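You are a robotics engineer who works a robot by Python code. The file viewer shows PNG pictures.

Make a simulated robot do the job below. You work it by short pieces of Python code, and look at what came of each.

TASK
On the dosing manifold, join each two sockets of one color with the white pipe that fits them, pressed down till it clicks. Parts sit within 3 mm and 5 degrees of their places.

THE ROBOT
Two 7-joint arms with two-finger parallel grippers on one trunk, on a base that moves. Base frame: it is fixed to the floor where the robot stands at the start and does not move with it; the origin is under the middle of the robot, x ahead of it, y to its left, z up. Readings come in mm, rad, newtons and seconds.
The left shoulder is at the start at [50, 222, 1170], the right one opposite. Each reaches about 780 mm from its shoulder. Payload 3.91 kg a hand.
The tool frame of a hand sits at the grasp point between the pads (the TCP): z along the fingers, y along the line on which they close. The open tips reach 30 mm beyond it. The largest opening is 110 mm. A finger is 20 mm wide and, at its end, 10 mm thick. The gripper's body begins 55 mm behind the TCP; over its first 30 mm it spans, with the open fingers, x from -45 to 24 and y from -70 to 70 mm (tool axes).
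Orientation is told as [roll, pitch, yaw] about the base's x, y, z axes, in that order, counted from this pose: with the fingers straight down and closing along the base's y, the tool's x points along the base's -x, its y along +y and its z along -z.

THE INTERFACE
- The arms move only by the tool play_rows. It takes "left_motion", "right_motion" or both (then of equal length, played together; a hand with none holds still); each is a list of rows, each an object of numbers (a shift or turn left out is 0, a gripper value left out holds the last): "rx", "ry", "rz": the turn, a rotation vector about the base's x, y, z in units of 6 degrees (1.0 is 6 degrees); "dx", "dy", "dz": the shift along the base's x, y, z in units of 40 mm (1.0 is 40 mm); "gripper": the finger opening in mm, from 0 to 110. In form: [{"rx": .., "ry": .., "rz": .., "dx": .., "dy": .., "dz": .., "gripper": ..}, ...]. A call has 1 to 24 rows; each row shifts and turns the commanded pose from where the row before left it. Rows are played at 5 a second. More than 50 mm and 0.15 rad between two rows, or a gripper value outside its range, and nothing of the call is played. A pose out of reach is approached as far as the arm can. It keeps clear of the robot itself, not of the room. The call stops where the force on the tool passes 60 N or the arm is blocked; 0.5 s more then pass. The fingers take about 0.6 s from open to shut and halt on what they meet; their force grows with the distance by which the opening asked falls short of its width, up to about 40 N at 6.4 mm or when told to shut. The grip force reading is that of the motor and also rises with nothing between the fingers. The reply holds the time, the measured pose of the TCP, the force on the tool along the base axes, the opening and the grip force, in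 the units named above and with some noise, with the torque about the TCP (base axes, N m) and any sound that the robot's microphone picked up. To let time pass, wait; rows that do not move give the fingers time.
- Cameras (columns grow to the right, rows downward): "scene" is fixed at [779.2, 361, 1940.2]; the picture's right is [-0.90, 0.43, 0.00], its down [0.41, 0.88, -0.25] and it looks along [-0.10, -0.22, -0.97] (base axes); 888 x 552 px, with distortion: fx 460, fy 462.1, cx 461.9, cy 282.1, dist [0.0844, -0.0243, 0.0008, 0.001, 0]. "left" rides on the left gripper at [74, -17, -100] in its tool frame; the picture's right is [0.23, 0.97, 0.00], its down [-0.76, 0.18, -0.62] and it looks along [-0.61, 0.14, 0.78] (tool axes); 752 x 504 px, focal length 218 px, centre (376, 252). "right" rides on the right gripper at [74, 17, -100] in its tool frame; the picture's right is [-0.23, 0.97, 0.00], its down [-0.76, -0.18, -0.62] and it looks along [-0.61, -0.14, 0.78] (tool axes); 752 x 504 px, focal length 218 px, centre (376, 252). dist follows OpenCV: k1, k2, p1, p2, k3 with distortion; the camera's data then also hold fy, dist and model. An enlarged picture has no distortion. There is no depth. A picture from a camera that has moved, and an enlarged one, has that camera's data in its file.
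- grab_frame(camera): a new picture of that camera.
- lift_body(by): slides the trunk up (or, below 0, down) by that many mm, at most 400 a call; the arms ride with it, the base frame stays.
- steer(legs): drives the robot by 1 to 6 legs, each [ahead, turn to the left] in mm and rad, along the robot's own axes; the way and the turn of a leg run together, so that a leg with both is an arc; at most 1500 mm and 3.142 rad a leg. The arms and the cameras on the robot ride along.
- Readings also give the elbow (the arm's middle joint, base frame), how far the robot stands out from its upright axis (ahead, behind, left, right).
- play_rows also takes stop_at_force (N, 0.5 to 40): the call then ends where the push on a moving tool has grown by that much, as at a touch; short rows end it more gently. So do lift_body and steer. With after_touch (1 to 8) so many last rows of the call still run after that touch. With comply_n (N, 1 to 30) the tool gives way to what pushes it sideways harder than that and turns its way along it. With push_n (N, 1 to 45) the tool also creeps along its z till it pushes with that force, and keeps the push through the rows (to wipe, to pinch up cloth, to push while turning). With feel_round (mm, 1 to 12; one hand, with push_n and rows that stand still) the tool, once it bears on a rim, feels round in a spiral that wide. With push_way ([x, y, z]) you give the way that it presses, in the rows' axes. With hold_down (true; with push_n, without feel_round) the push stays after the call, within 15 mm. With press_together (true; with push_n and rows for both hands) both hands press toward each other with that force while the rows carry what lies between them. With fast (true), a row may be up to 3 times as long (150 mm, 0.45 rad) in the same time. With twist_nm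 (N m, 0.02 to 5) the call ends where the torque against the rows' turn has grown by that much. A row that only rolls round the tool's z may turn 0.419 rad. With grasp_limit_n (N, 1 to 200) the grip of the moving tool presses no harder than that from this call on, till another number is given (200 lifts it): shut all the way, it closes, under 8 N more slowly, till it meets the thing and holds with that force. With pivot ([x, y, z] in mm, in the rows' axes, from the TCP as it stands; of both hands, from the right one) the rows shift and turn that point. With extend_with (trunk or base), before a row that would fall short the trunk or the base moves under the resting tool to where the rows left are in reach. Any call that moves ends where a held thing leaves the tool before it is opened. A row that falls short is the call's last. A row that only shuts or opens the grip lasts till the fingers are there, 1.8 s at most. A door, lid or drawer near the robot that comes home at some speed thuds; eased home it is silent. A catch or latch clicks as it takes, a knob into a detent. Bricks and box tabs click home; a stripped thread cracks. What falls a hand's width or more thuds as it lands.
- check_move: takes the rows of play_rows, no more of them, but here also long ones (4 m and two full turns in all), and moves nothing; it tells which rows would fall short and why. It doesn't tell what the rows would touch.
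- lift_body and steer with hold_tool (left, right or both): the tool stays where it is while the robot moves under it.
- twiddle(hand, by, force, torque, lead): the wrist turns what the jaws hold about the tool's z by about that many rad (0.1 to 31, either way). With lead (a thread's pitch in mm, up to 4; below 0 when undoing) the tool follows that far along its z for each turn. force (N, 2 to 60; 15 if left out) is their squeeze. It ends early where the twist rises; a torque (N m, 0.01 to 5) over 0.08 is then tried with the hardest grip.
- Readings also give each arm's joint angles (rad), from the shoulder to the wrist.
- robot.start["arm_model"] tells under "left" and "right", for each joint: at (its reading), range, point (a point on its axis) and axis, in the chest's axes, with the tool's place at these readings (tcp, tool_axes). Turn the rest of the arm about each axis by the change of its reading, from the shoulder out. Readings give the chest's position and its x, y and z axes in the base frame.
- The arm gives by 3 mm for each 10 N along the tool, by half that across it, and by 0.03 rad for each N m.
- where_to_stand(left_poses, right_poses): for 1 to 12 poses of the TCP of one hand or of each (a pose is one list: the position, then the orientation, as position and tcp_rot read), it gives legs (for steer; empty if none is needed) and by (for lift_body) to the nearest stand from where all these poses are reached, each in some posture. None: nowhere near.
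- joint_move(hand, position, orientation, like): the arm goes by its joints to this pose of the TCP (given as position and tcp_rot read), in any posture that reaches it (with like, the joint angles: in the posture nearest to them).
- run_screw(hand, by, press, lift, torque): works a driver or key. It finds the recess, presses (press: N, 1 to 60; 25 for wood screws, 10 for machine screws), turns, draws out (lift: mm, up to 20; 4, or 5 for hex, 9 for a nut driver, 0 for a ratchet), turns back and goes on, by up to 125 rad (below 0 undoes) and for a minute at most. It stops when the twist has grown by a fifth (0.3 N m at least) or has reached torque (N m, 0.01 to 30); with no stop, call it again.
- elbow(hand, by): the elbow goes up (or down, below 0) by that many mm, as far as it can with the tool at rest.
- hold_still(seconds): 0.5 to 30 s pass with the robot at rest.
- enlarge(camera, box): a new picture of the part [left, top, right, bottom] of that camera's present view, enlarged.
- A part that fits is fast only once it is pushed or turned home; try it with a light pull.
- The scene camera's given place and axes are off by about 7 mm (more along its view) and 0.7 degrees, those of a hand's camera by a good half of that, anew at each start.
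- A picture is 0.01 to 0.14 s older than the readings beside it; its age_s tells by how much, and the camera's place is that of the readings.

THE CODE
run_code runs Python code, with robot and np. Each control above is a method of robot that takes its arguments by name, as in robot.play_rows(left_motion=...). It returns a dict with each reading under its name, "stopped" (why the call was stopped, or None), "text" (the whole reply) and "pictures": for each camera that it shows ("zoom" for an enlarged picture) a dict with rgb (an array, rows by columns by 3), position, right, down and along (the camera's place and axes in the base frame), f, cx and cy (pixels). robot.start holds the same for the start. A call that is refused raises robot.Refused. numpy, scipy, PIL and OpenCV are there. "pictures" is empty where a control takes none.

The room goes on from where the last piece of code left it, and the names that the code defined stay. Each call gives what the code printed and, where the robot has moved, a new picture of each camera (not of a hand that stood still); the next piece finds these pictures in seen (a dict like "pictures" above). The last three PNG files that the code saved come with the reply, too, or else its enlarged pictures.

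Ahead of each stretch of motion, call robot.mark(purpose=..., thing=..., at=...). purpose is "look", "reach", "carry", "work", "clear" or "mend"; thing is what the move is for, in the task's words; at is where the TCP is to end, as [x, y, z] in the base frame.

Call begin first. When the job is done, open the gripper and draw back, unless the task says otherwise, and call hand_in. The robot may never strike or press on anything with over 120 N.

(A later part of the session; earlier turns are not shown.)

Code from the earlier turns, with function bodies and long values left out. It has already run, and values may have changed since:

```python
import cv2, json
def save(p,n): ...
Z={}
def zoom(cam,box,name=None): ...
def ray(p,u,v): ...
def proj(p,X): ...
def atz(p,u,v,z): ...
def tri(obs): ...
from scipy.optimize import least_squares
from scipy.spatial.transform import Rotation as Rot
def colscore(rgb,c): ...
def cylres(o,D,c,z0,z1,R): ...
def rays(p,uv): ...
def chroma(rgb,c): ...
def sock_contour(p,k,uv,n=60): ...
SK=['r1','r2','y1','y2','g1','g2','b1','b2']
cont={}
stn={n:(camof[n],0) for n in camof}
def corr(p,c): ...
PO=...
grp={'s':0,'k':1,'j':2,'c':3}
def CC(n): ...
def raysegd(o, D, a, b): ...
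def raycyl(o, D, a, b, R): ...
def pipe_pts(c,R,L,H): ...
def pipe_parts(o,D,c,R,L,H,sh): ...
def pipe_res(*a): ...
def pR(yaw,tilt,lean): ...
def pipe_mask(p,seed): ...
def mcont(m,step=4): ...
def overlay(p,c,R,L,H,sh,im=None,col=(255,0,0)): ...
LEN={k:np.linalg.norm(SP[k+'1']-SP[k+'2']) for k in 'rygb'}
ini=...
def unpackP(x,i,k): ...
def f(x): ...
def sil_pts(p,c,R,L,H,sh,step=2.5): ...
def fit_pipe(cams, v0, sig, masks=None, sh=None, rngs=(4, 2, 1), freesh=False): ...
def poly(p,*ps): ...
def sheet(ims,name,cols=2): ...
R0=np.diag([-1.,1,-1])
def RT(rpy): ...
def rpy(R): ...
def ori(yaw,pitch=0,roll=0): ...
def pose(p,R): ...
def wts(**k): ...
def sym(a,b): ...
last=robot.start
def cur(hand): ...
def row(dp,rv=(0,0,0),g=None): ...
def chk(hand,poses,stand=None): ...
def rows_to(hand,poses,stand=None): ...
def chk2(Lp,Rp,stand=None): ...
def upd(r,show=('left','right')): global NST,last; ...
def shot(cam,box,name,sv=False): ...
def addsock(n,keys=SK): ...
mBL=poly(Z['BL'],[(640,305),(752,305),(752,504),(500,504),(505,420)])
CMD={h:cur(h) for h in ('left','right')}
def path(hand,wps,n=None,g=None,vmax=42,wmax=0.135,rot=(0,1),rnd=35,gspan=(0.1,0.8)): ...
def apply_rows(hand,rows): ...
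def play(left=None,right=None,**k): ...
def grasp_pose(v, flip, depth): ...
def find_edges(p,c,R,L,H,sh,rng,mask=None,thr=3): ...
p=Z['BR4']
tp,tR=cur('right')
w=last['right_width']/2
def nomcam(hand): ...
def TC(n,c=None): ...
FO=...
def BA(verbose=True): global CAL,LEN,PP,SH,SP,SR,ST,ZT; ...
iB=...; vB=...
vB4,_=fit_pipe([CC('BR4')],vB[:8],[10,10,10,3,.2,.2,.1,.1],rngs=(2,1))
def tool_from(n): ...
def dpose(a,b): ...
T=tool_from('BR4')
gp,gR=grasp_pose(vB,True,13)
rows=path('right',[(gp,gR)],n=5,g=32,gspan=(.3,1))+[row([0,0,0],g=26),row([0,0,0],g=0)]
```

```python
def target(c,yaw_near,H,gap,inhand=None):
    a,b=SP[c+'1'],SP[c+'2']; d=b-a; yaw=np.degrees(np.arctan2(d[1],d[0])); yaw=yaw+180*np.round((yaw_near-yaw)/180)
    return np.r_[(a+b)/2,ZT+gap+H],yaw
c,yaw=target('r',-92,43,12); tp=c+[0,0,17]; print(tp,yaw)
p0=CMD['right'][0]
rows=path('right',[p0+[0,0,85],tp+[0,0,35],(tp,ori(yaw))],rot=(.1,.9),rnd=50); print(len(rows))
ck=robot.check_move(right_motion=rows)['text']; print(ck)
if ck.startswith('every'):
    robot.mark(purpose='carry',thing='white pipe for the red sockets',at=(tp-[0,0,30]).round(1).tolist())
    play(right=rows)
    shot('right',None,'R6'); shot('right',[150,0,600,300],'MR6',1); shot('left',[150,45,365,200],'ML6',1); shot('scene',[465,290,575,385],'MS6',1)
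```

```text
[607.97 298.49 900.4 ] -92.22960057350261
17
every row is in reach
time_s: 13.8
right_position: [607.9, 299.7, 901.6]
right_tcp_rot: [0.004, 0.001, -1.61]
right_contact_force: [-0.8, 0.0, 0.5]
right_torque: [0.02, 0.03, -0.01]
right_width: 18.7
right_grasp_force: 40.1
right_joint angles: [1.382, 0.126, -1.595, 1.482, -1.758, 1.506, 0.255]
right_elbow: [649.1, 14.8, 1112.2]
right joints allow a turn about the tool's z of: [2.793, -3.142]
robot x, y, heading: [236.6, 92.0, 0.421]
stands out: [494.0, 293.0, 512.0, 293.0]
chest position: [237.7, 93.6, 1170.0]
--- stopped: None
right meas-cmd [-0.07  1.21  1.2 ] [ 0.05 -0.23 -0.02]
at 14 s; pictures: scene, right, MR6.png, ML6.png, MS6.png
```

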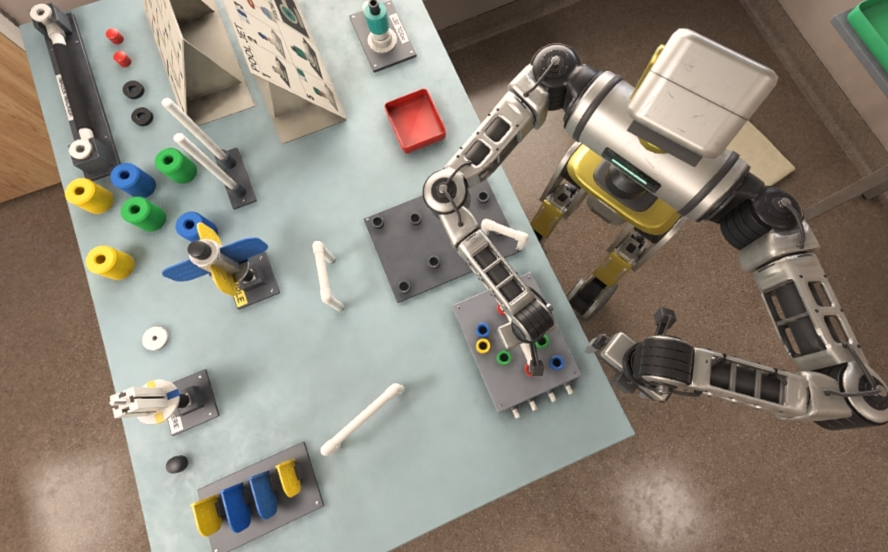

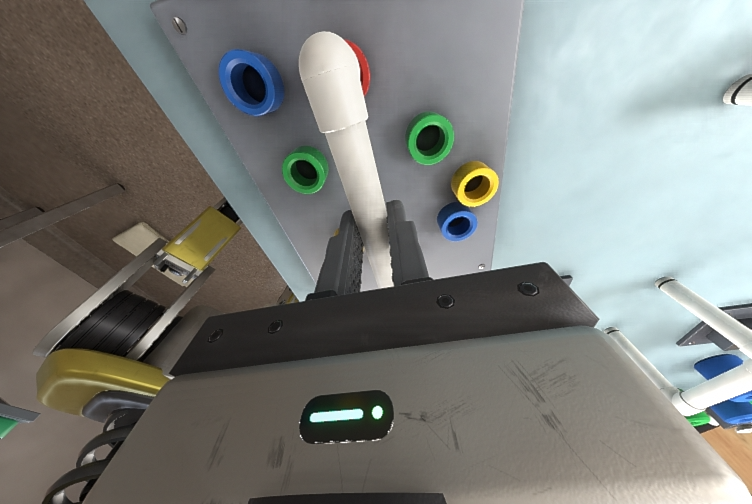

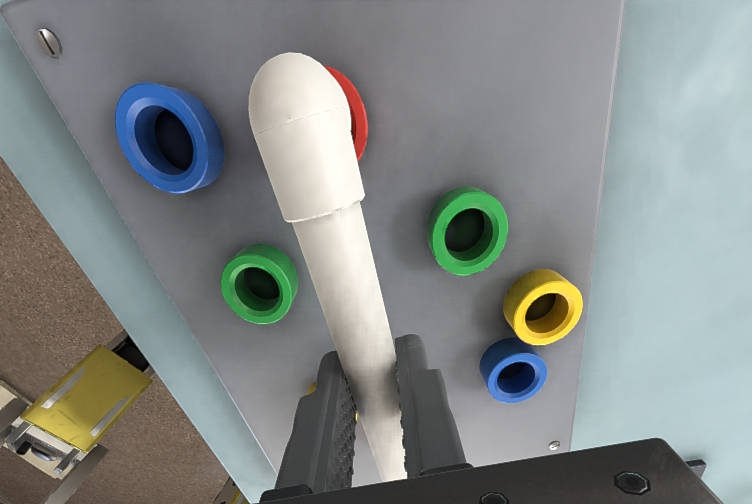

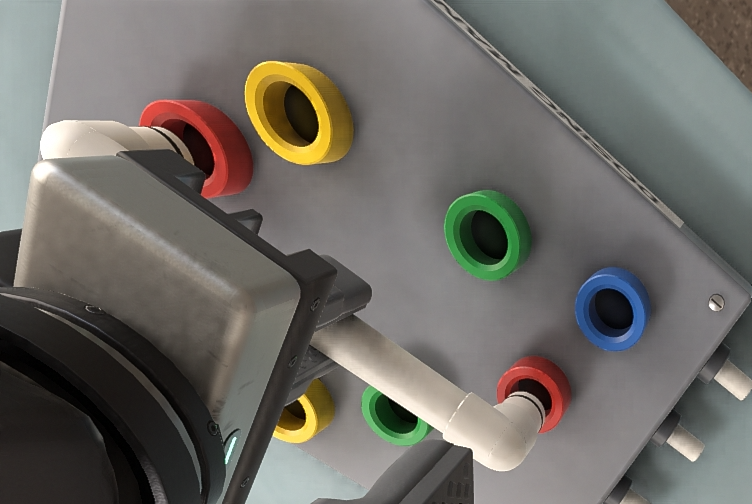

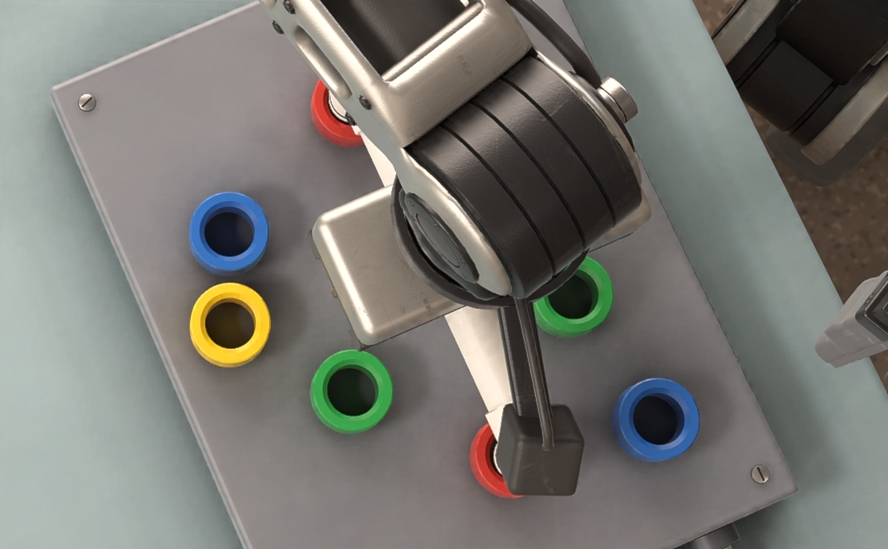

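```python
addsock('MR6',['b1','g1','g2','y2','b2']); addsock('ML6',['y1','g1','b1','r1','r2'])
PO['s4']['MR6']=(50,43); PO['s2']['MR6']=(554.5,445.5); PO['s4']['ML6']=(716.5,302.5)
BA()
mR=poly(Z['MR6'],[(300,335),(440,320),(480,504),(260,504)])
mL=poly(Z['ML6'],[(0,160),(115,152),(175,148),(210,180),(340,255),(375,290),(355,320),(310,350),(250,504),(0,504)],[(440,435),(475,445),(478,504),(380,504)])
c,yaw=target('r',88,43,12)
v,ims=fit_pipe([CC('MR6'),CC('ML6')],[*c,yaw,0,0,LEN['r'],43],[3,3,3,2,2,2,.1,.2],[mR,mL],rngs=(3,1.5,1))
def feet(v,c):
    F=np.array(pipe_pts(v[:3],pR(*v[3:6]),v[6],v[7])[2:]); Sx=np.array([np.r_[SP[c+'1'],ZT],np.r_[SP[c+'2'],ZT]])
    if np.linalg.norm(F[0]-Sx[0])>np.linalg.norm(F[0]-Sx[1]): F=F[::-1]
    return F-Sx
print('feet-sockets',feet(v,'r')); T=tool_from('MR6'); print('cam-cmd',dpose(T,CMD['right']),'cam-read',dpose(T,cur('right')))
print('in hand',T[1].T@(v[:3]-T[0]))
sheet(ims,'ov.png')
```

```text
cost 157.76783301257515 3098
{'scene': array([ 4.18, 11.98, -3.23, -3.01, -8.67,  7.21]), 'left': array([ 3.01,  3.19,  3.6 ,  4.02, -1.3 ,  0.01]), 'right': array([ 0.72,  0.95,  0.37, -1.51,  0.28,  7.93])}
sd [2.63 1.65 1.3  1.36 2.25 1.31 0.41 0.43 0.67 1.26 1.38 1.28 0.31 0.35 0.6  1.17 1.22 1.22 0.02 0.06 0.71 0.76 0.77 1.19 0.87 0.41 0.37]
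R,h,z [ 16.4   19.11 827.85 808.9  799.2  788.89 784.05]
{('left', 0): array([ 0.45,  0.29,  0.66, -0.52,  0.23,  0.26]), ('left', 1): array([ 0.33, -0.38, -0.23,  0.6 ,  0.24, -0.17]), ('left', 4): array([ 0.32, -0.28, -0.24,  0.63,  0.08,  0.09]), ('right', 0): array([-0.44,  0.51, -0.4 ,  0.38, -0.99, -0.34]), ('right', 1): array([ 0.11, -0.41,  0.3 , -0.66,  0.34, -0.39]), ('right', 2): array([-0.06, -0.44,  0.38,  0.25,  0.43,  0.6 ]), ('right', 4): array([ 0.76,  0.88, -0.39, -0.41,  0.43,  0.93])}
r [604.91 219.03 611.11 378.9 ] mid [608.01 298.96] L 159.99 ang 87.78
y [566.09 250.58 692.4  280.64] mid [629.24 265.61] L 129.84 ang 13.38
g [559.18 330.88 659.16 326.98] mid [609.17 328.93] L 100.06 ang -2.23
b [551.5  391.24 676.07 246.27] mid [613.79 318.76] L 191.14 ang -49.33
fit [608.79 299.99 883.35  87.97  -0.35  -0.57 159.98  43.    10.05  11.89  19.78  19.52] 
 sd [0.07 0.11 0.14 0.06 0.12 0.18 0.09 0.18] med res 0.054033718401444865 [73, 149]
feet-sockets [[ 1.47  1.28 12.02]
 [ 0.95  1.28 12.99]]
cam-cmd (array([0.86, 1.99, 0.55]), array([ 0.16, -0.29, -0.17])) cam-read (array([ 0.93,  0.78, -0.65]), array([ 0.11, -0.06, -0.16]))
in hand [-0.53 -0.11 17.6 ]
at 14 s; pictures: ov.png
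```

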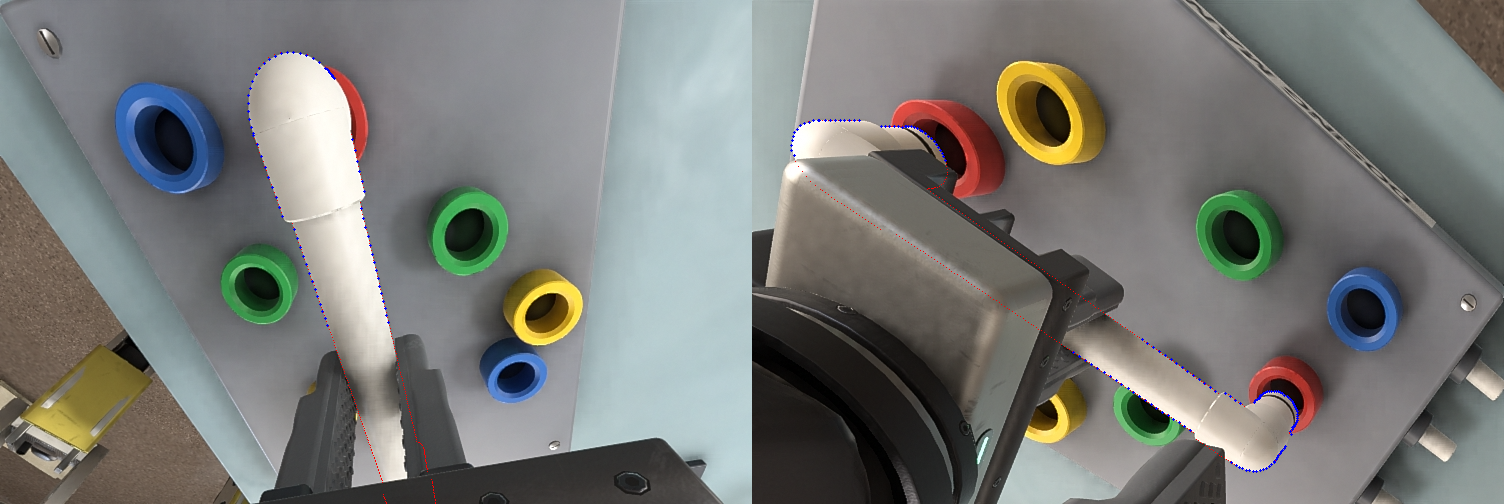

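```python
def seat_pose(v,T,c,gap):
    cd,yaw=target(c,v[3],v[7],gap); M=pR(yaw,0,0)@pR(*v[3:6]).T
    return cd+M@(T[0]-v[:3]),M@T[1]
def feed(hand,v,T,c,force=10,depth=20):
    CMD[hand]=T; g0=feet(v,c)[:,2].mean()
    rows=path(hand,[seat_pose(v,T,c,max(g0-5,4))],n=1); left=max(g0-5,4)+depth; n=int(np.ceil(left/4))
    rows+=[row([0,0,-left/n])]*n
    r=play(**{hand:rows},stop_at_force=force)
    print('depth in socket',seat_pose(v,T,c,0)[0][2]-cur(hand)[0][2]); return r
vr,Tr=v,T
robot.mark(purpose='work',thing='white pipe into the red sockets',at=seat_pose(v,T,'r',-19)[0].round(1).tolist())
feed('right',v,T,'r');
shot('left',[150,45,365,200],'ML7',1)
```

```text
time_s: 15.6
right_position: [608.3, 299.7, 872.3]
right_tcp_rot: [-0.006, -0.003, -1.615]
right_contact_force: [-1.9, 0.2, 5.5]
right_torque: [0.07, -0.03, 0.04]
right_width: 18.7
right_grasp_force: 40.0
right_joint angles: [1.332, 0.117, -1.628, 1.442, -1.789, 1.459, 0.237]
right_elbow: [644.4, 15.0, 1099.0]
right joints allow a turn about the tool's z of: [2.793, -3.142]
robot x, y, heading: [236.6, 92.0, 0.421]
stands out: [494.0, 293.0, 512.0, 293.0]
chest position: [237.3, 93.5, 1170.1]
heard: snap
--- stopped: None
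right meas-cmd [0.07 0.16 3.86] [0.01 0.06 0.05]
depth in socket 16.14194406710442
at 16 s; pictures: scene, right, ML7.png
```

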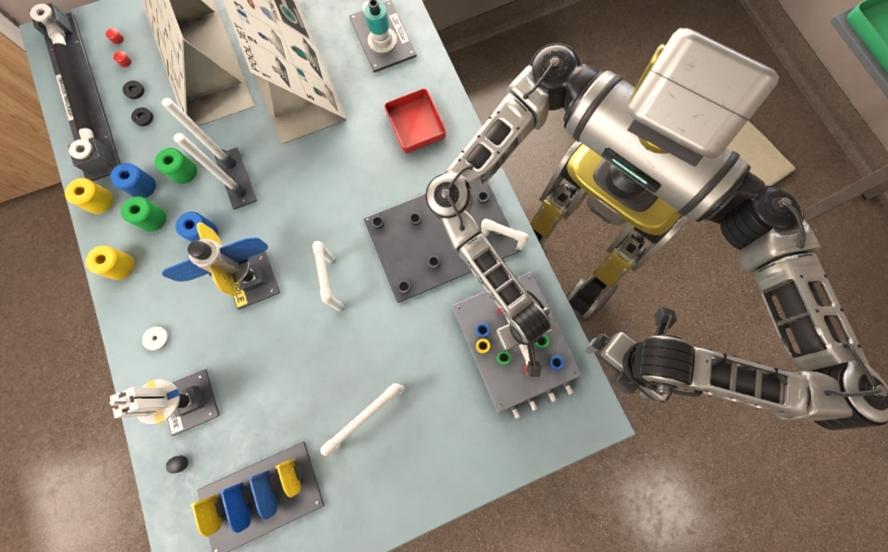

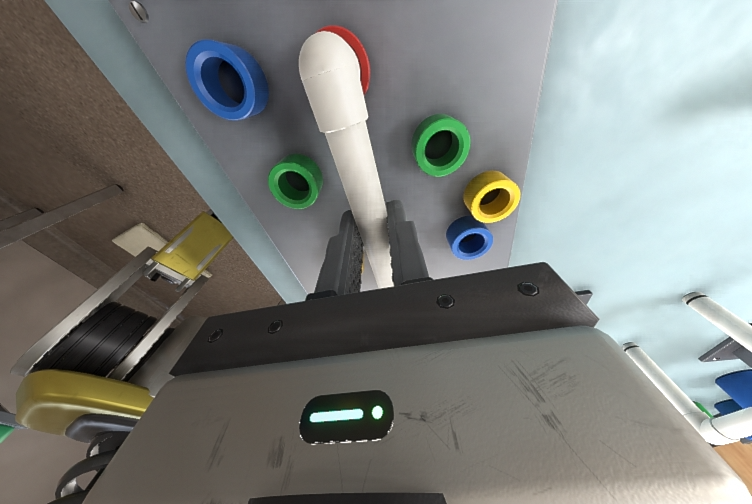

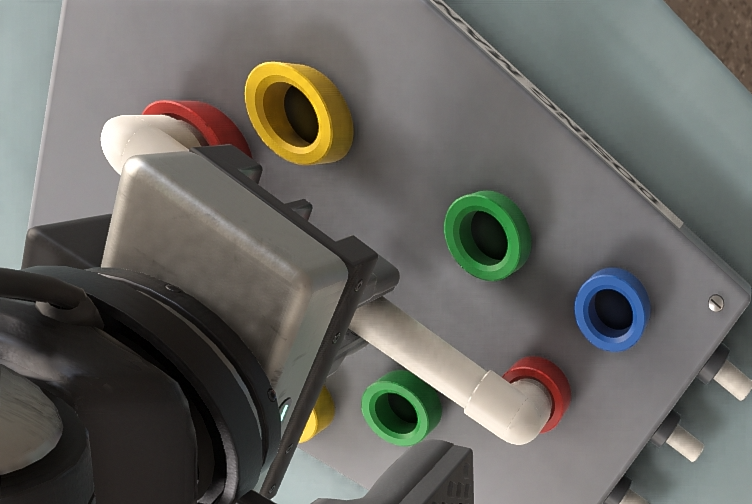

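```python
play(right=[row([0,0,-2]),row([0,0,-2])]);
print('depth',seat_pose(vr,Tr,'r',0)[0][2]-cur('right')[0][2])
shot('right',[150,0,600,300],'MR8'); shot('left',[150,45,365,200],'ML8')
def locate(n,keys):
    """this picture's camera pose from the sockets"""
    h=stn[n][0]; cs={k:sock_contour(Z[n],k,proj(CC(n),np.r_[SP[k],ZT])[0]) for k in keys}; cs={k:c for k,c in cs.items() if c is not None and len(c)>8}
    x=np.zeros(6)
    for sc in (1,.15):
        def f(x):
            p=corr(Z[n],CAL[h]+x); e=np.concatenate([cylres(*rays(p,uv),SP[k],ZT-SH,ZT,SR) for k,uv in cs.items()])
            return np.r_[np.sign(e)*sc*np.sqrt(np.log1p((e/sc)**2))/0.3,x/[1,1,1,2,2,2]]
        r=least_squares(f,x,method='lm'); x=r.x
    ST[stn[n]]=x; print(n,'loc',x,list(cs),'res',np.median(abs(r.fun))*.3)
locate('MR8',['b1','g1','g2','y2','b2']); locate('ML8',['y1','g1','b1','g2'])
mL=poly(Z['ML8'],[(0,225),(108,215),(122,160),(190,146),(235,143),(375,240),(400,280),(350,315),(340,345),(260,504),(0,504)],[(410,435),(475,440),(478,504),(380,504)])
c,yaw=target('r',88,43,-17)
v,ims=fit_pipe([CC('MR8'),CC('ML8')],[*c,yaw,0,0,LEN['r'],43],[3,3,3,2,2,.3,.1,.01],[mR,mL],rngs=(2,1))
print(feet(v,'r')); T=tool_from('MR8'); print('in hand',T[1].T@(v[:3]-T[0])); sheet(ims,'ov.png')
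```

```text
time_s: 16.2
right_position: [608.3, 299.7, 872.3]
right_tcp_rot: [-0.006, -0.003, -1.615]
right_contact_force: [-1.8, 0.5, 13.5]
right_torque: [-0.03, 0.05, -0.01]
right_width: 18.7
right_grasp_force: 40.5
right_joint angles: [1.33, 0.117, -1.628, 1.44, -1.789, 1.459, 0.236]
right_elbow: [644.4, 15.0, 1099.0]
right joints allow a turn about the tool's z of: [3.142, -3.142]
robot x, y, heading: [236.6, 92.1, 0.421]
stands out: [494.0, 293.0, 512.0, 293.0]
chest position: [238.5, 92.7, 1170.7]
--- stopped: None
right meas-cmd [0.07 0.16 7.86] [0.01 0.06 0.05]
depth 16.14194406710442
MR8 loc [ 1.24 -1.47 -0.04 -0.34  0.58  1.45] ['b1', 'g1', 'g2', 'y2', 'b2'] res 0.06111686754726178
ML8 loc [-0.32 -1.08 -0.07  0.05 -1.27  0.06] ['y1', 'g1', 'b1', 'g2'] res 0.0623633467781992
fit [608.   299.05 853.45  87.72  -0.03  -0.02 159.97  43.    10.05  11.89  19.78  19.52] 
 sd [0.07 0.11 0.15 0.06 0.15 0.27 0.1  0.01] med res 0.054070524472194764 [73, 107]
[[ -0.08   0.13 -17.44]
 [  0.09   0.09 -17.35]]
in hand [-0.56 -0.09 17.57]
at 16 s; pictures: scene, ov.png
```

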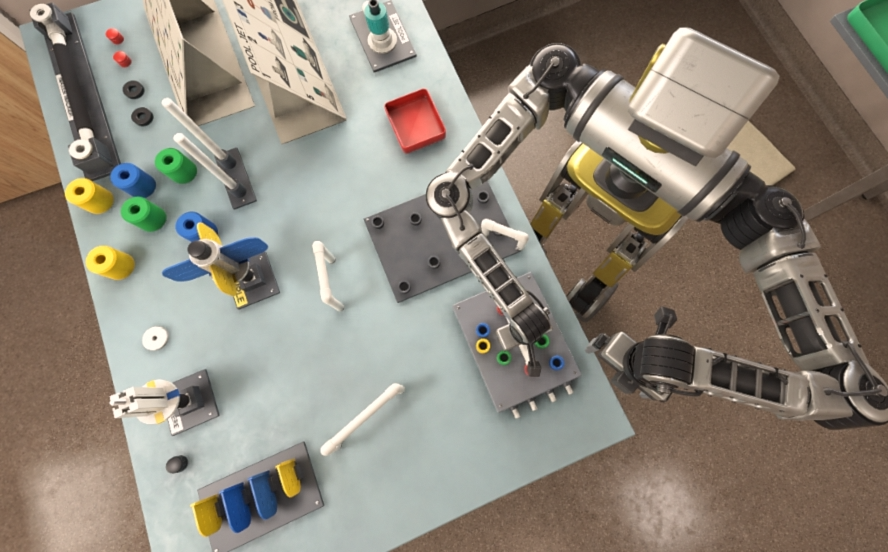

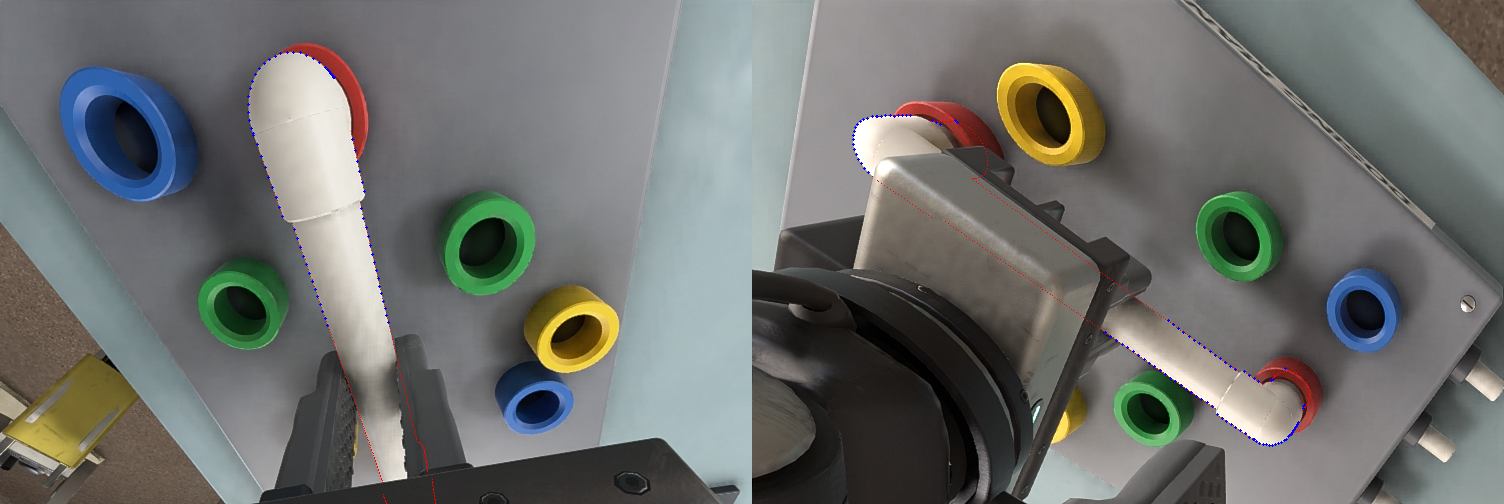

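```python
robot.mark(purpose='work',thing='white pipe in the red sockets (light pull)',at=[608,300,872])
r=play(right=[row([0,0,2])]); fz=r['right_contact_force'][2]
if fz>0:
    d=min((fz+4.5)/2.1,7); r=play(right=[row([0,0,d/2]),row([0,0,d/2]),row([0,0,0]),row([0,0,0])])
```

```text
time_s: 16.6
right_position: [608.3, 299.7, 872.3]
right_tcp_rot: [-0.006, -0.003, -1.615]
right_contact_force: [-1.6, 0.8, 11.0]
right_torque: [-0.03, -0.01, 0.02]
right_width: 18.7
right_grasp_force: 39.8
right_joint angles: [1.33, 0.117, -1.628, 1.44, -1.789, 1.459, 0.237]
right_elbow: [644.4, 15.0, 1099.0]
right joints allow a turn about the tool's z of: [2.793, -3.142]
robot x, y, heading: [236.6, 92.0, 0.421]
stands out: [494.0, 293.0, 512.0, 293.0]
chest position: [238.6, 92.8, 1170.5]
--- stopped: None
right meas-cmd [0.07 0.16 5.86] [0.01 0.06 0.05]
time_s: 17.5
right_position: [608.3, 299.7, 872.3]
right_tcp_rot: [-0.008, -0.003, -1.615]
right_contact_force: [-1.4, 4.2, -3.0]
right_mean force: [-1.59, 3.9, -2.38]
right_torque: [0.13, -0.1, 0.01]
right_width: 18.7
right_grasp_force: 40.0
right_joint angles: [1.332, 0.119, -1.628, 1.447, -1.789, 1.459, 0.241]
right_elbow: [648.3, 16.2, 1097.2]
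right joints allow a turn about the tool's z of: [2.793, -3.142]
robot x, y, heading: [236.6, 92.1, 0.421]
stands out: [494.0, 293.0, 513.0, 293.0]
chest position: [238.7, 93.6, 1169.7]
--- stopped: None
right meas-cmd [ 0.07  0.16 -1.14] [0.02 0.17 0.05]
at 18 s; pictures: scene
```

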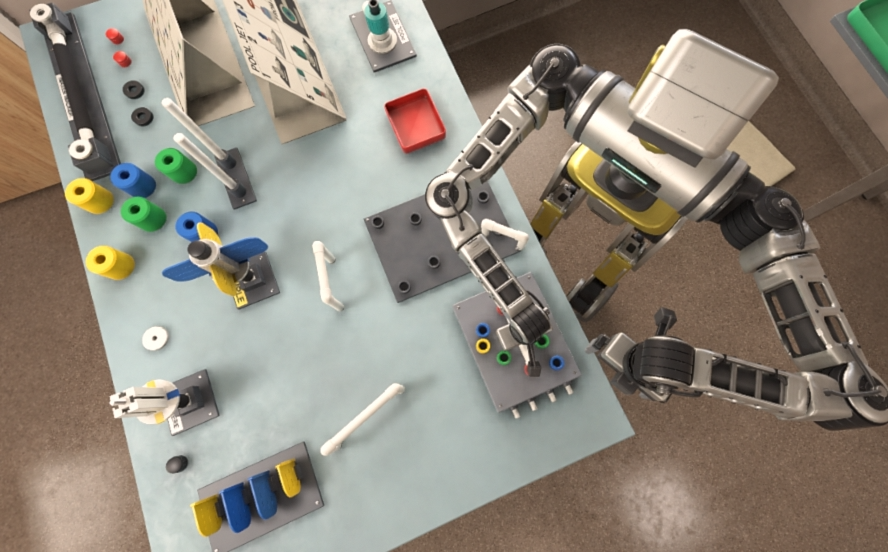

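```python
shot('right',[150,0,600,300],'MR9'); locate('MR9',['b1','g1','g2','y2','b2'])
shot('right',[600,270,752,460],'CDR9')
mRR=poly(Z['RR'],[(368,130),(430,120),(490,188),(528,188),(752,400),(450,450),(430,330),(368,225)]); mRL=poly(Z['RL'],[(480,180),(545,183),(550,280),(400,400),(300,300)])
def guess(k,z):
    e1,e2=[atz(CC(k),*e,z) for e in ini[k][:2]]; d=e2-e1; return [*((e1+e2)/2),np.degrees(np.arctan2(d[1],d[0]))]
vA,iA=fit_pipe([CC('A'),CC('RR'),CC('RL')],[*guess('A',856.5),0,0,LEN['g'],67.5],[10,10,10,3,.3,.3,.1,2],[None,mRR,mRL])
vC,iC=fit_pipe([CC('C'),CC('CDR9')],[*guess('C',897.5),0,0,LEN['y'],116.5],[10,10,10,3,.1,.1,.1,3])
vD,iD=fit_pipe([CC('D'),CC('CDR9')],[*guess('D',873),0,0,LEN['b'],92],[10,10,10,3,.1,.1,.1,3])
sheet(iC+iD,'ov.png')
gp,gR=grasp_pose(np.r_[vA[:4],0,0],True,10.5); print(gp,np.degrees(rpy(gR)))
CMD['left']=cur('left'); p0=CMD['right'][0]; pre=gp+[0,0,50]
rr=[row([0,0,-1],g=44),row([0,0,0],g=44)]+path('right',[p0+[0,0,70],(np.array([670,-170,1040.]),ori(-100))],rnd=45)
ll=path('left',[pre+[0,25,65],(pre,gR)],g=56,rot=(0,.95),rnd=50)
print(len(rr),len(ll)); n=23
z0=row([0,0,0]); rr2=rr+[z0]*(n-len(rr)); ll2=[z0]*(n-len(ll))+ll
print(robot.check_move(left_motion=ll2,right_motion=rr2)['text'])
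```

```text
MR9 loc [ 1.31 -1.44 -0.04 -0.23  0.46  1.35] ['b1', 'g1', 'g2', 'y2', 'b2'] res 0.06312348897688398
fit [520.23  51.14 856.29 132.69  -0.03   0.13 100.05  67.79  10.05  11.89  19.78  19.52] 
 sd [0.05 0.05 0.09 0.05 0.07 0.06 0.05 0.15] med res 0.04602747596545335 [232, 160, 80]
fit [961.9  -31.22 898.76  78.03   0.05   0.13 129.77 117.7   10.05  11.89  19.78  19.52] 
 sd [0.04 0.08 0.08 0.04 0.04 0.04 0.07 0.12] med res 0.06543399083590902 [320, 220]
fit [1009.63  310.2   870.59   15.72    0.05   -0.07  191.13   93.42   10.05   11.89   19.78   19.52] 
 sd [0.2  0.07 0.84 0.03 0.08 0.07 0.1  0.82] med res 0.05330718027112935 [287, 0]
[520.23  51.14 875.79] [  0.     0.   -47.31]
17 13
every row is in reach
at 18 s; pictures: scene, ov.png
```

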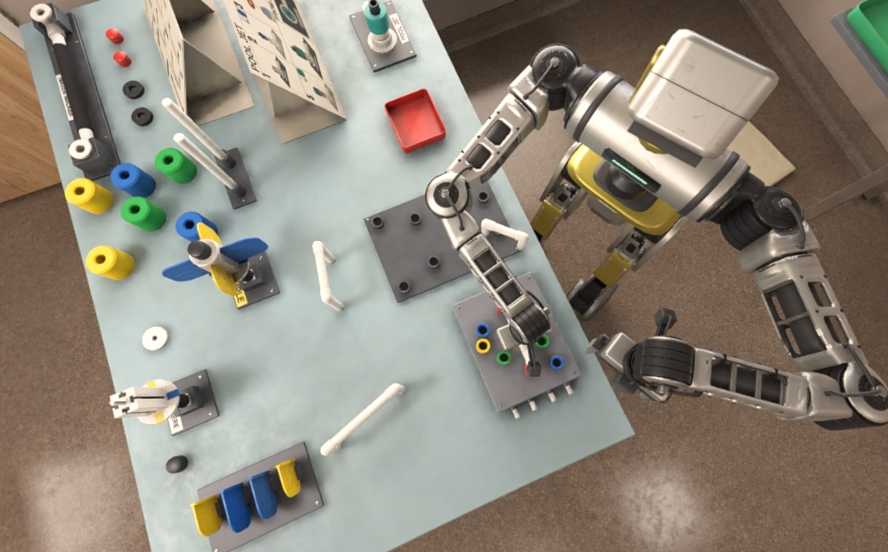

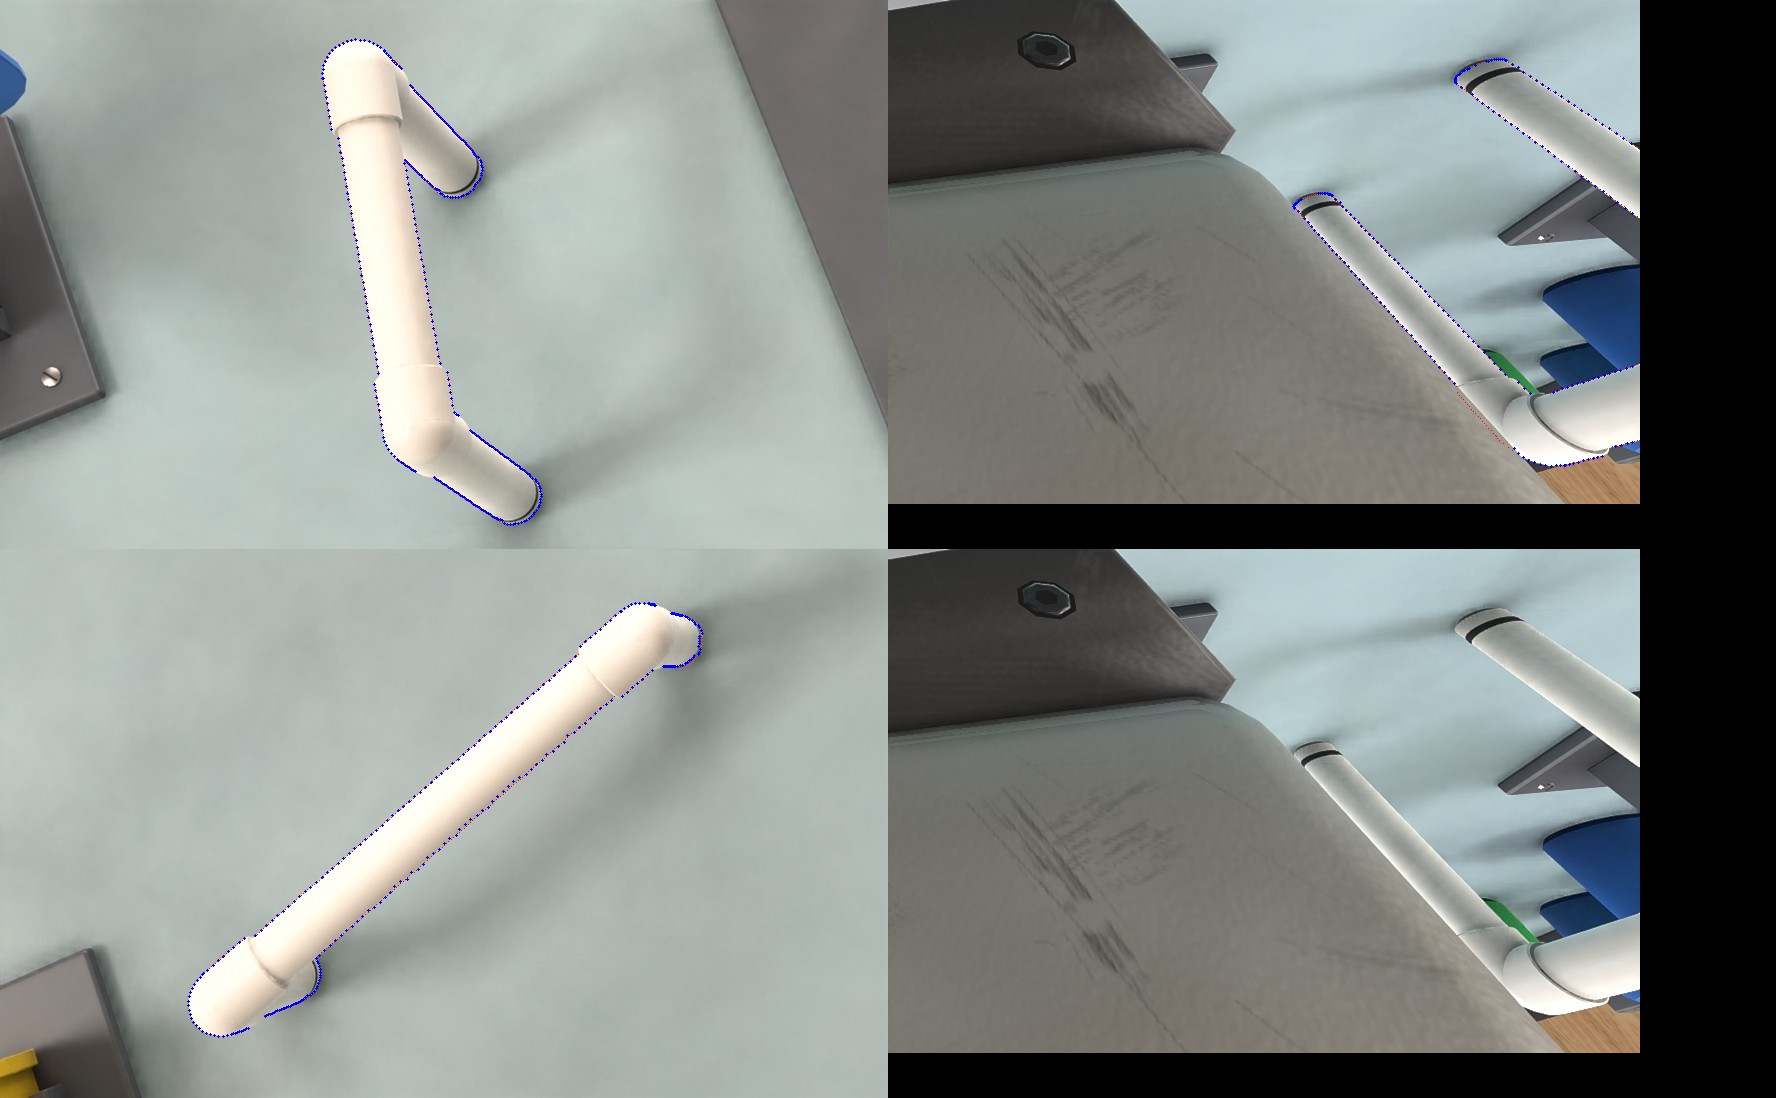

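```python
robot.mark(purpose='clear',thing='white pipe in the red sockets',at=[670,-170,1040])
r=play(right=rr)
if not r['stopped']:
    robot.mark(purpose='reach',thing='white pipe for the green sockets',at=gp.round(1).tolist())
    play(left=ll)
    shot('left',[280,50,480,290],'AL10',1); shot('left',[265,180,485,310],'FL10',1); shot('scene',[465,290,575,385],'MS10',1)
```

```text
time_s: 21.4
right_position: [669.1, -169.8, 1036.4]
right_tcp_rot: [-0.001, -0.006, -1.747]
right_contact_force: [-1.2, -0.1, 0.4]
right_torque: [-0.02, 0.02, -0.04]
right_width: 43.5
right_grasp_force: 0.1
right_joint angles: [1.534, 1.733, -1.316, 2.164, -1.445, 1.752, -0.532]
right_elbow: [472.7, -370.2, 1172.1]
right joints allow a turn about the tool's z of: [3.491, -2.443]
robot x, y, heading: [236.6, 92.1, 0.421]
stands out: [434.0, 293.0, 512.0, 579.0]
chest position: [239.2, 94.4, 1168.3]
--- stopped: None
right meas-cmd [-0.9  0.2 -2.6] [-0.33  0.12 -0.1 ]
time_s: 24.5
left_position: [524.5, 50.2, 925.0]
left_tcp_rot: [0.003, 0.007, -0.824]
left_contact_force: [0.2, -0.6, 0.2]
left_torque: [-0.01, 0.0, 0.01]
left_width: 56.5
left_grasp_force: 0.1
left_joint angles: [1.485, -0.295, -1.695, 1.646, 1.482, -1.484, 0.703]
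left_elbow: [489.5, 334.5, 1144.0]
left joints allow a turn about the tool's z of: [3.665, -2.269]
robot x, y, heading: [236.6, 92.1, 0.421]
stands out: [387.0, 293.0, 293.0, 579.0]
chest position: [238.4, 92.6, 1171.2]
--- stopped: None
left meas-cmd [ 4.27 -0.94 -0.79] [0.41 0.15 0.1 ]
at 24 s; pictures: scene, right, left, AL10.png, FL10.png, MS10.png
```

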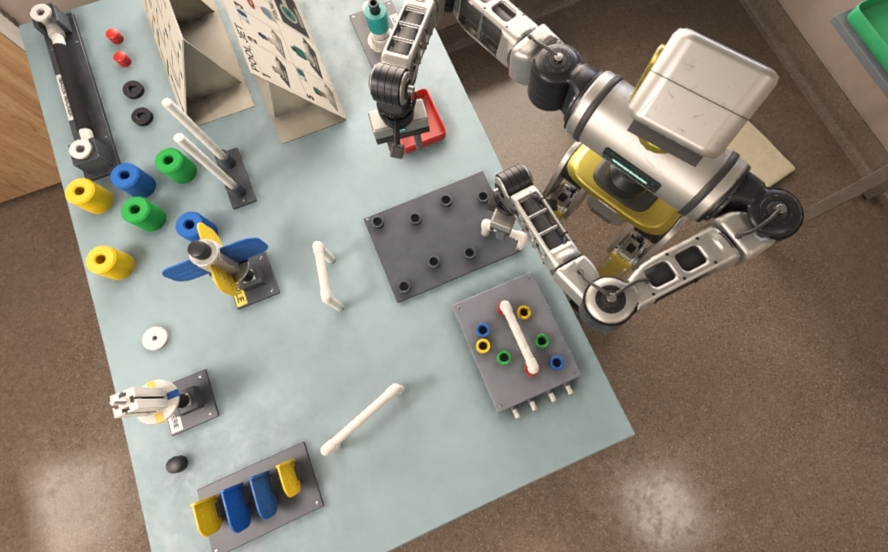

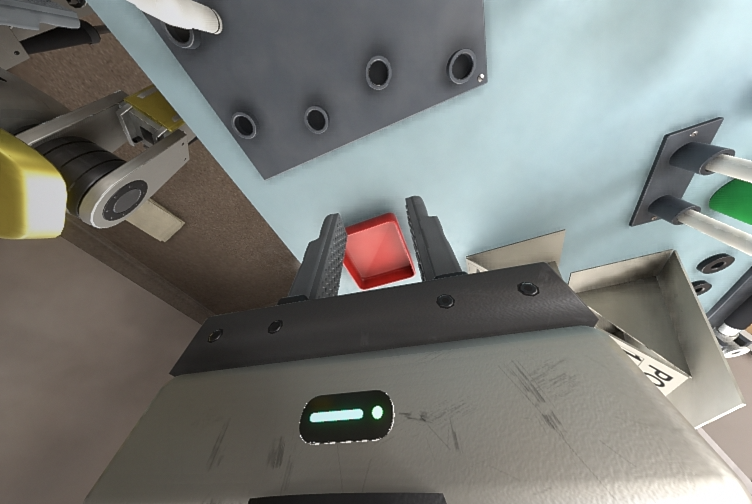

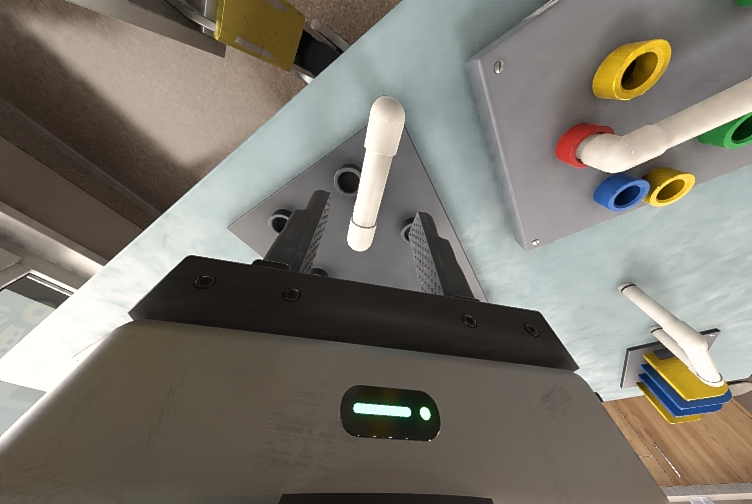

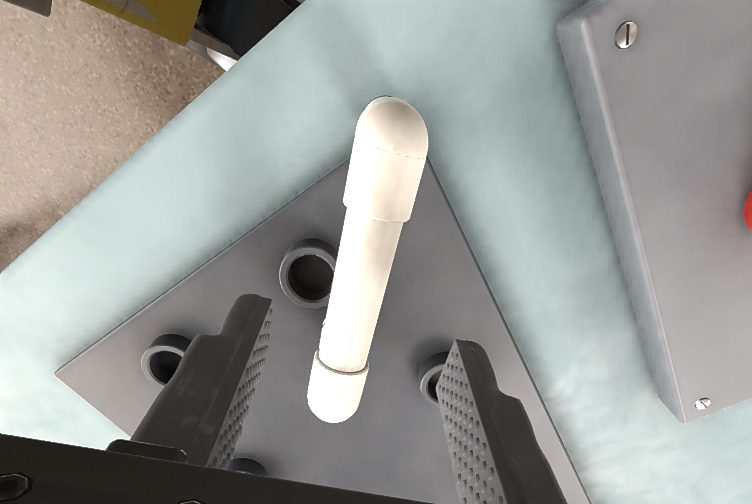

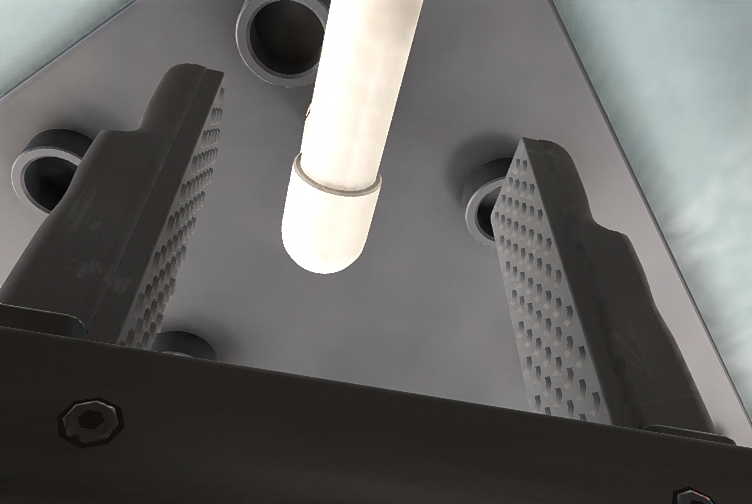

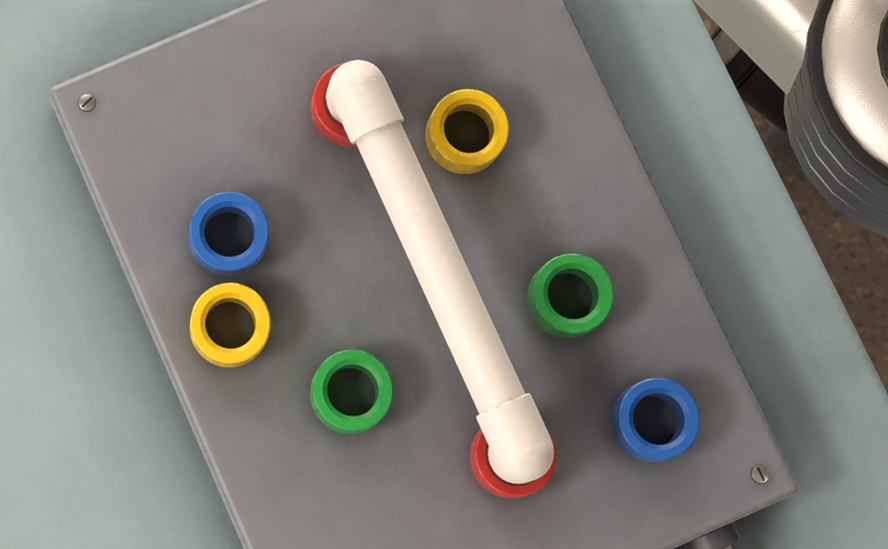

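```python
shot('left',[480,25,720,260],'ML10',1); shot('left',[590,265,752,400],'DL10')
addsock('ML10',['y1','r1','b2','y2'])
PO['s1']['AL10']=(625.5,35); PO['s2']['AL10']=(703,403.5); PO['c1']['AL10']=(55,374)
FO+=[('FL10',(224,72),(10,-28.4,30)),('FL10',(523,138),(10,28.4,30)),('FL10',(490,218),(-10,28.4,30))]
BA()
T=tool_from('AL10'); print('cam-cmd',dpose(T,CMD['left']),'cam-read',dpose(T,cur('left')))
vA,iA=fit_pipe([CC('A'),CC('RR'),CC('AL10')],vA[:8],[10,10,10,3,.3,.3,.1,.3],[None,mRR,None],rngs=(2,1))
vA2,_=fit_pipe([CC('AL10')],[*vA[:4],0,0,LEN['g'],68],[10,10,10,3,.1,.1,.1,.1],rngs=(2,1))
vD,iD=fit_pipe([CC('D'),CC('DL10')],[*guess('D',874),0,0,LEN['b'],93],[10,10,10,3,.1,.1,.1,1])
sheet(iA[2:]+iD[1:],'ov.png')
```

```text
cost 184.16559756698254 3354
{'scene': array([ 4.1 , 11.86, -3.47, -3.02, -8.84,  6.57]), 'left': array([ 2.81,  3.17,  3.23,  4.34, -1.  , -0.06]), 'right': array([ 0.59,  0.98,  0.53, -1.42,  0.9 ,  7.54])}
sd [2.61 1.63 1.23 1.35 2.24 1.26 0.3  0.33 0.6  1.12 1.18 1.17 0.3  0.34 0.58 1.17 1.19 1.19 0.02 0.05 0.67 0.71 0.73 1.16 0.81 0.39 0.34]
R,h,z [ 16.41  19.13 827.7  808.76 799.05 788.7  783.88]
{('left', 0): array([ 0.2 ,  0.26,  0.97, -0.77,  0.35, -0.18]), ('left', 1): array([ 0.3 , -0.44, -0.02,  0.47,  0.44, -0.45]), ('left', 4): array([ 0.29, -0.33, -0.03,  0.52,  0.28, -0.15]), ('left', 10): array([ 0.41, -0.58, -1.22,  1.07, -0.45,  0.96]), ('right', 0): array([-0.8 ,  0.7 , -0.34,  0.28, -1.21, -0.46]), ('right', 1): array([-0.1 , -0.4 ,  0.22, -0.71,  0.15, -0.46]), ('right', 2): array([ 0.16, -0.49,  0.5 ,  0.26,  0.73,  0.7 ]), ('right', 4): array([ 0.89,  0.96, -0.36, -0.42,  0.44,  0.94])}
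r [605.   218.75 611.1  378.7 ] mid [608.05 298.73] L 160.06 ang 87.82
y [566.14 250.31 692.49 280.46] mid [629.31 265.38] L 129.90 ang 13.42
g [559.18 330.63 659.2  326.8 ] mid [609.19 328.71] L 100.10 ang -2.20
b [551.46 391.01 676.16 246.06] mid [613.81 318.53] L 191.21 ang -49.29
cam-cmd (array([ 2.68, -0.99,  0.57]), array([0.41, 0.03, 0.22])) cam-read (array([-1.59, -0.05,  1.36]), array([ 0.  , -0.12,  0.12]))
fit [520.36  50.7  856.09 132.68  -0.05   0.1  100.06  67.84  10.05  11.89  19.78  19.52] 
 sd [0.04 0.04 0.08 0.04 0.06 0.06 0.05 0.14] med res 0.053774299970388295 [233, 160, 165]
fit [520.37  50.6  855.98 132.62   0.04   0.01 100.07  68.    10.05  11.89  19.78  19.52] 
 sd [0.1  0.09 0.26 0.06 0.09 0.08 0.1  0.1 ] med res 0.06911639993860853 [164]
fit [1009.38  310.33  872.47   15.72    0.01   -0.04  191.12   92.59   10.05   11.89   19.78   19.52] 
 sd [0.08 0.04 0.11 0.02 0.04 0.04 0.08 0.13] med res 0.0829686714790352 [286, 215]
at 24 s; pictures: ML10.png, ov.png
```

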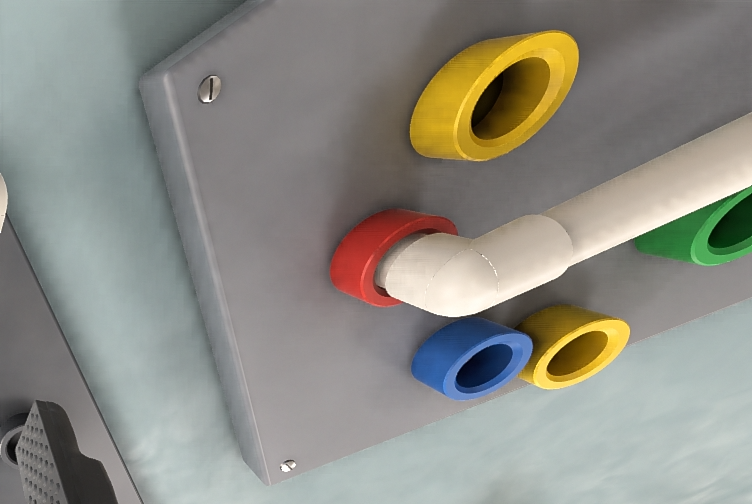

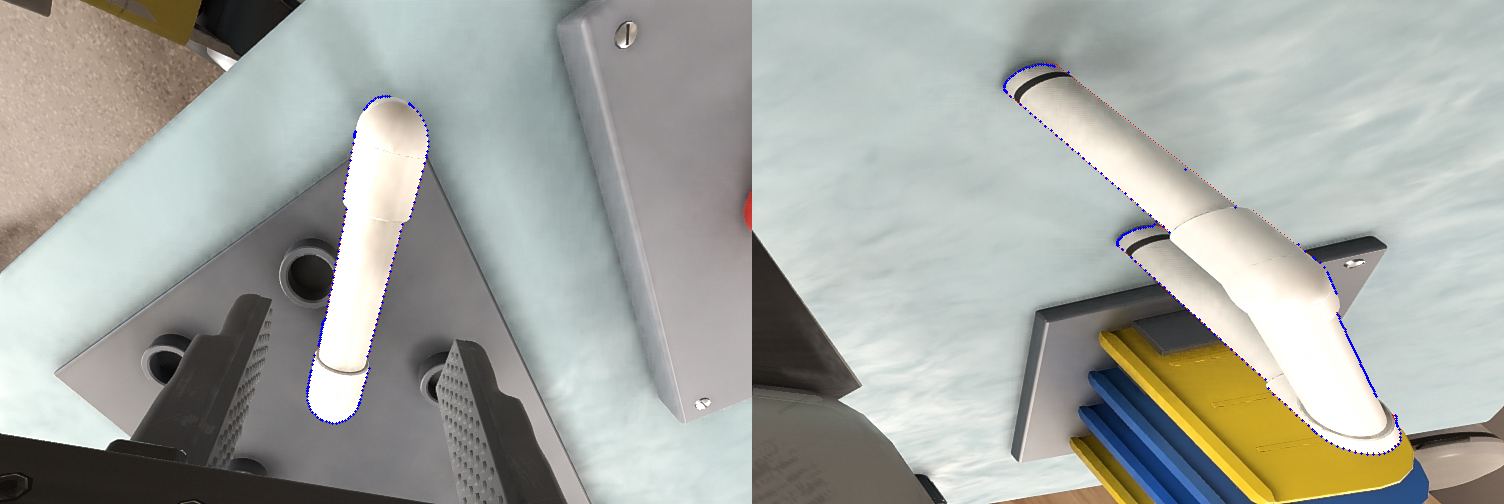

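```python
CMD['left']=T
gp,gR=grasp_pose(np.r_[vA[:4],0,0],True,10.5)
robot.mark(purpose='reach',thing='white pipe for the green sockets',at=gp.round(1).tolist())
play(left=path('left',[(gp,gR)],n=5,g=34,gspan=(.3,1)))
def inhand(hand,name,L,H,depth=10.5,sig=(3,3,3,2,1,2),closed=False,box=[280,10,480,290],rngs=(4,2,1),v0=None):
    """pipe pose in an upright frame at the TCP (x=-tool x, z=-tool z)"""
    shot(hand,box,name); p=TC(name)
    for k in('position','right','down','along'): p[k]=R0@p[k]
    w=last[hand+'_width']/2-1.2; ps=[]
    for s in(1,-1): ps.append(cv2.convexHull(proj(p,np.array([[x,s*y,z] for x in(-11,11) for y in(w,w+18) for z in(-31,55)])).astype(np.int32))[:,0])
    ps.append(cv2.convexHull(proj(p,np.array([[x,y,z] for x in(-21,20) for y in(-70,70) for z in(50,70)])).astype(np.int32))[:,0])
    return fit_pipe([p],[*(v0 if v0 is not None else [0,0,depth-30,0,0,0]),L,H],[*sig,.01,.01],[poly(p,*ps)],rngs=rngs)
v,ims=inhand('left','AL11',LEN['g'],68,sig=(3,3,3,2,.4,.4)); sheet(ims,'ov.png')
```

```text
time_s: 26.0
left_position: [517.7, 52.1, 873.5]
left_tcp_rot: [0.002, -0.004, -0.83]
left_contact_force: [-0.1, -0.4, -0.4]
left_torque: [-0.01, 0.02, 0.04]
left_width: 34.2
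left_grasp_force: 0.0
left_joint angles: [1.393, -0.29, -1.805, 1.625, 1.386, -1.396, 0.7]
left_elbow: [485.0, 334.7, 1114.4]
left joints allow a turn about the tool's z of: [3.665, -2.618]
robot x, y, heading: [236.6, 92.1, 0.421]
stands out: [386.0, 293.0, 293.0, 579.0]
chest position: [238.4, 92.6, 1171.2]
--- stopped: None
left meas-cmd [-2.66  1.4  -2.09] [-0.09 -0.24 -0.23]
fit [  2.05   0.46 -17.98  -0.     0.13  -0.02 100.1   68.    10.05  11.89  19.78  19.52] 
 sd [0.14 0.08 0.48 0.06 0.17 0.11 0.01 0.01] med res 0.05321218535656178 [129]
at 26 s; pictures: scene, left, ov.png
```

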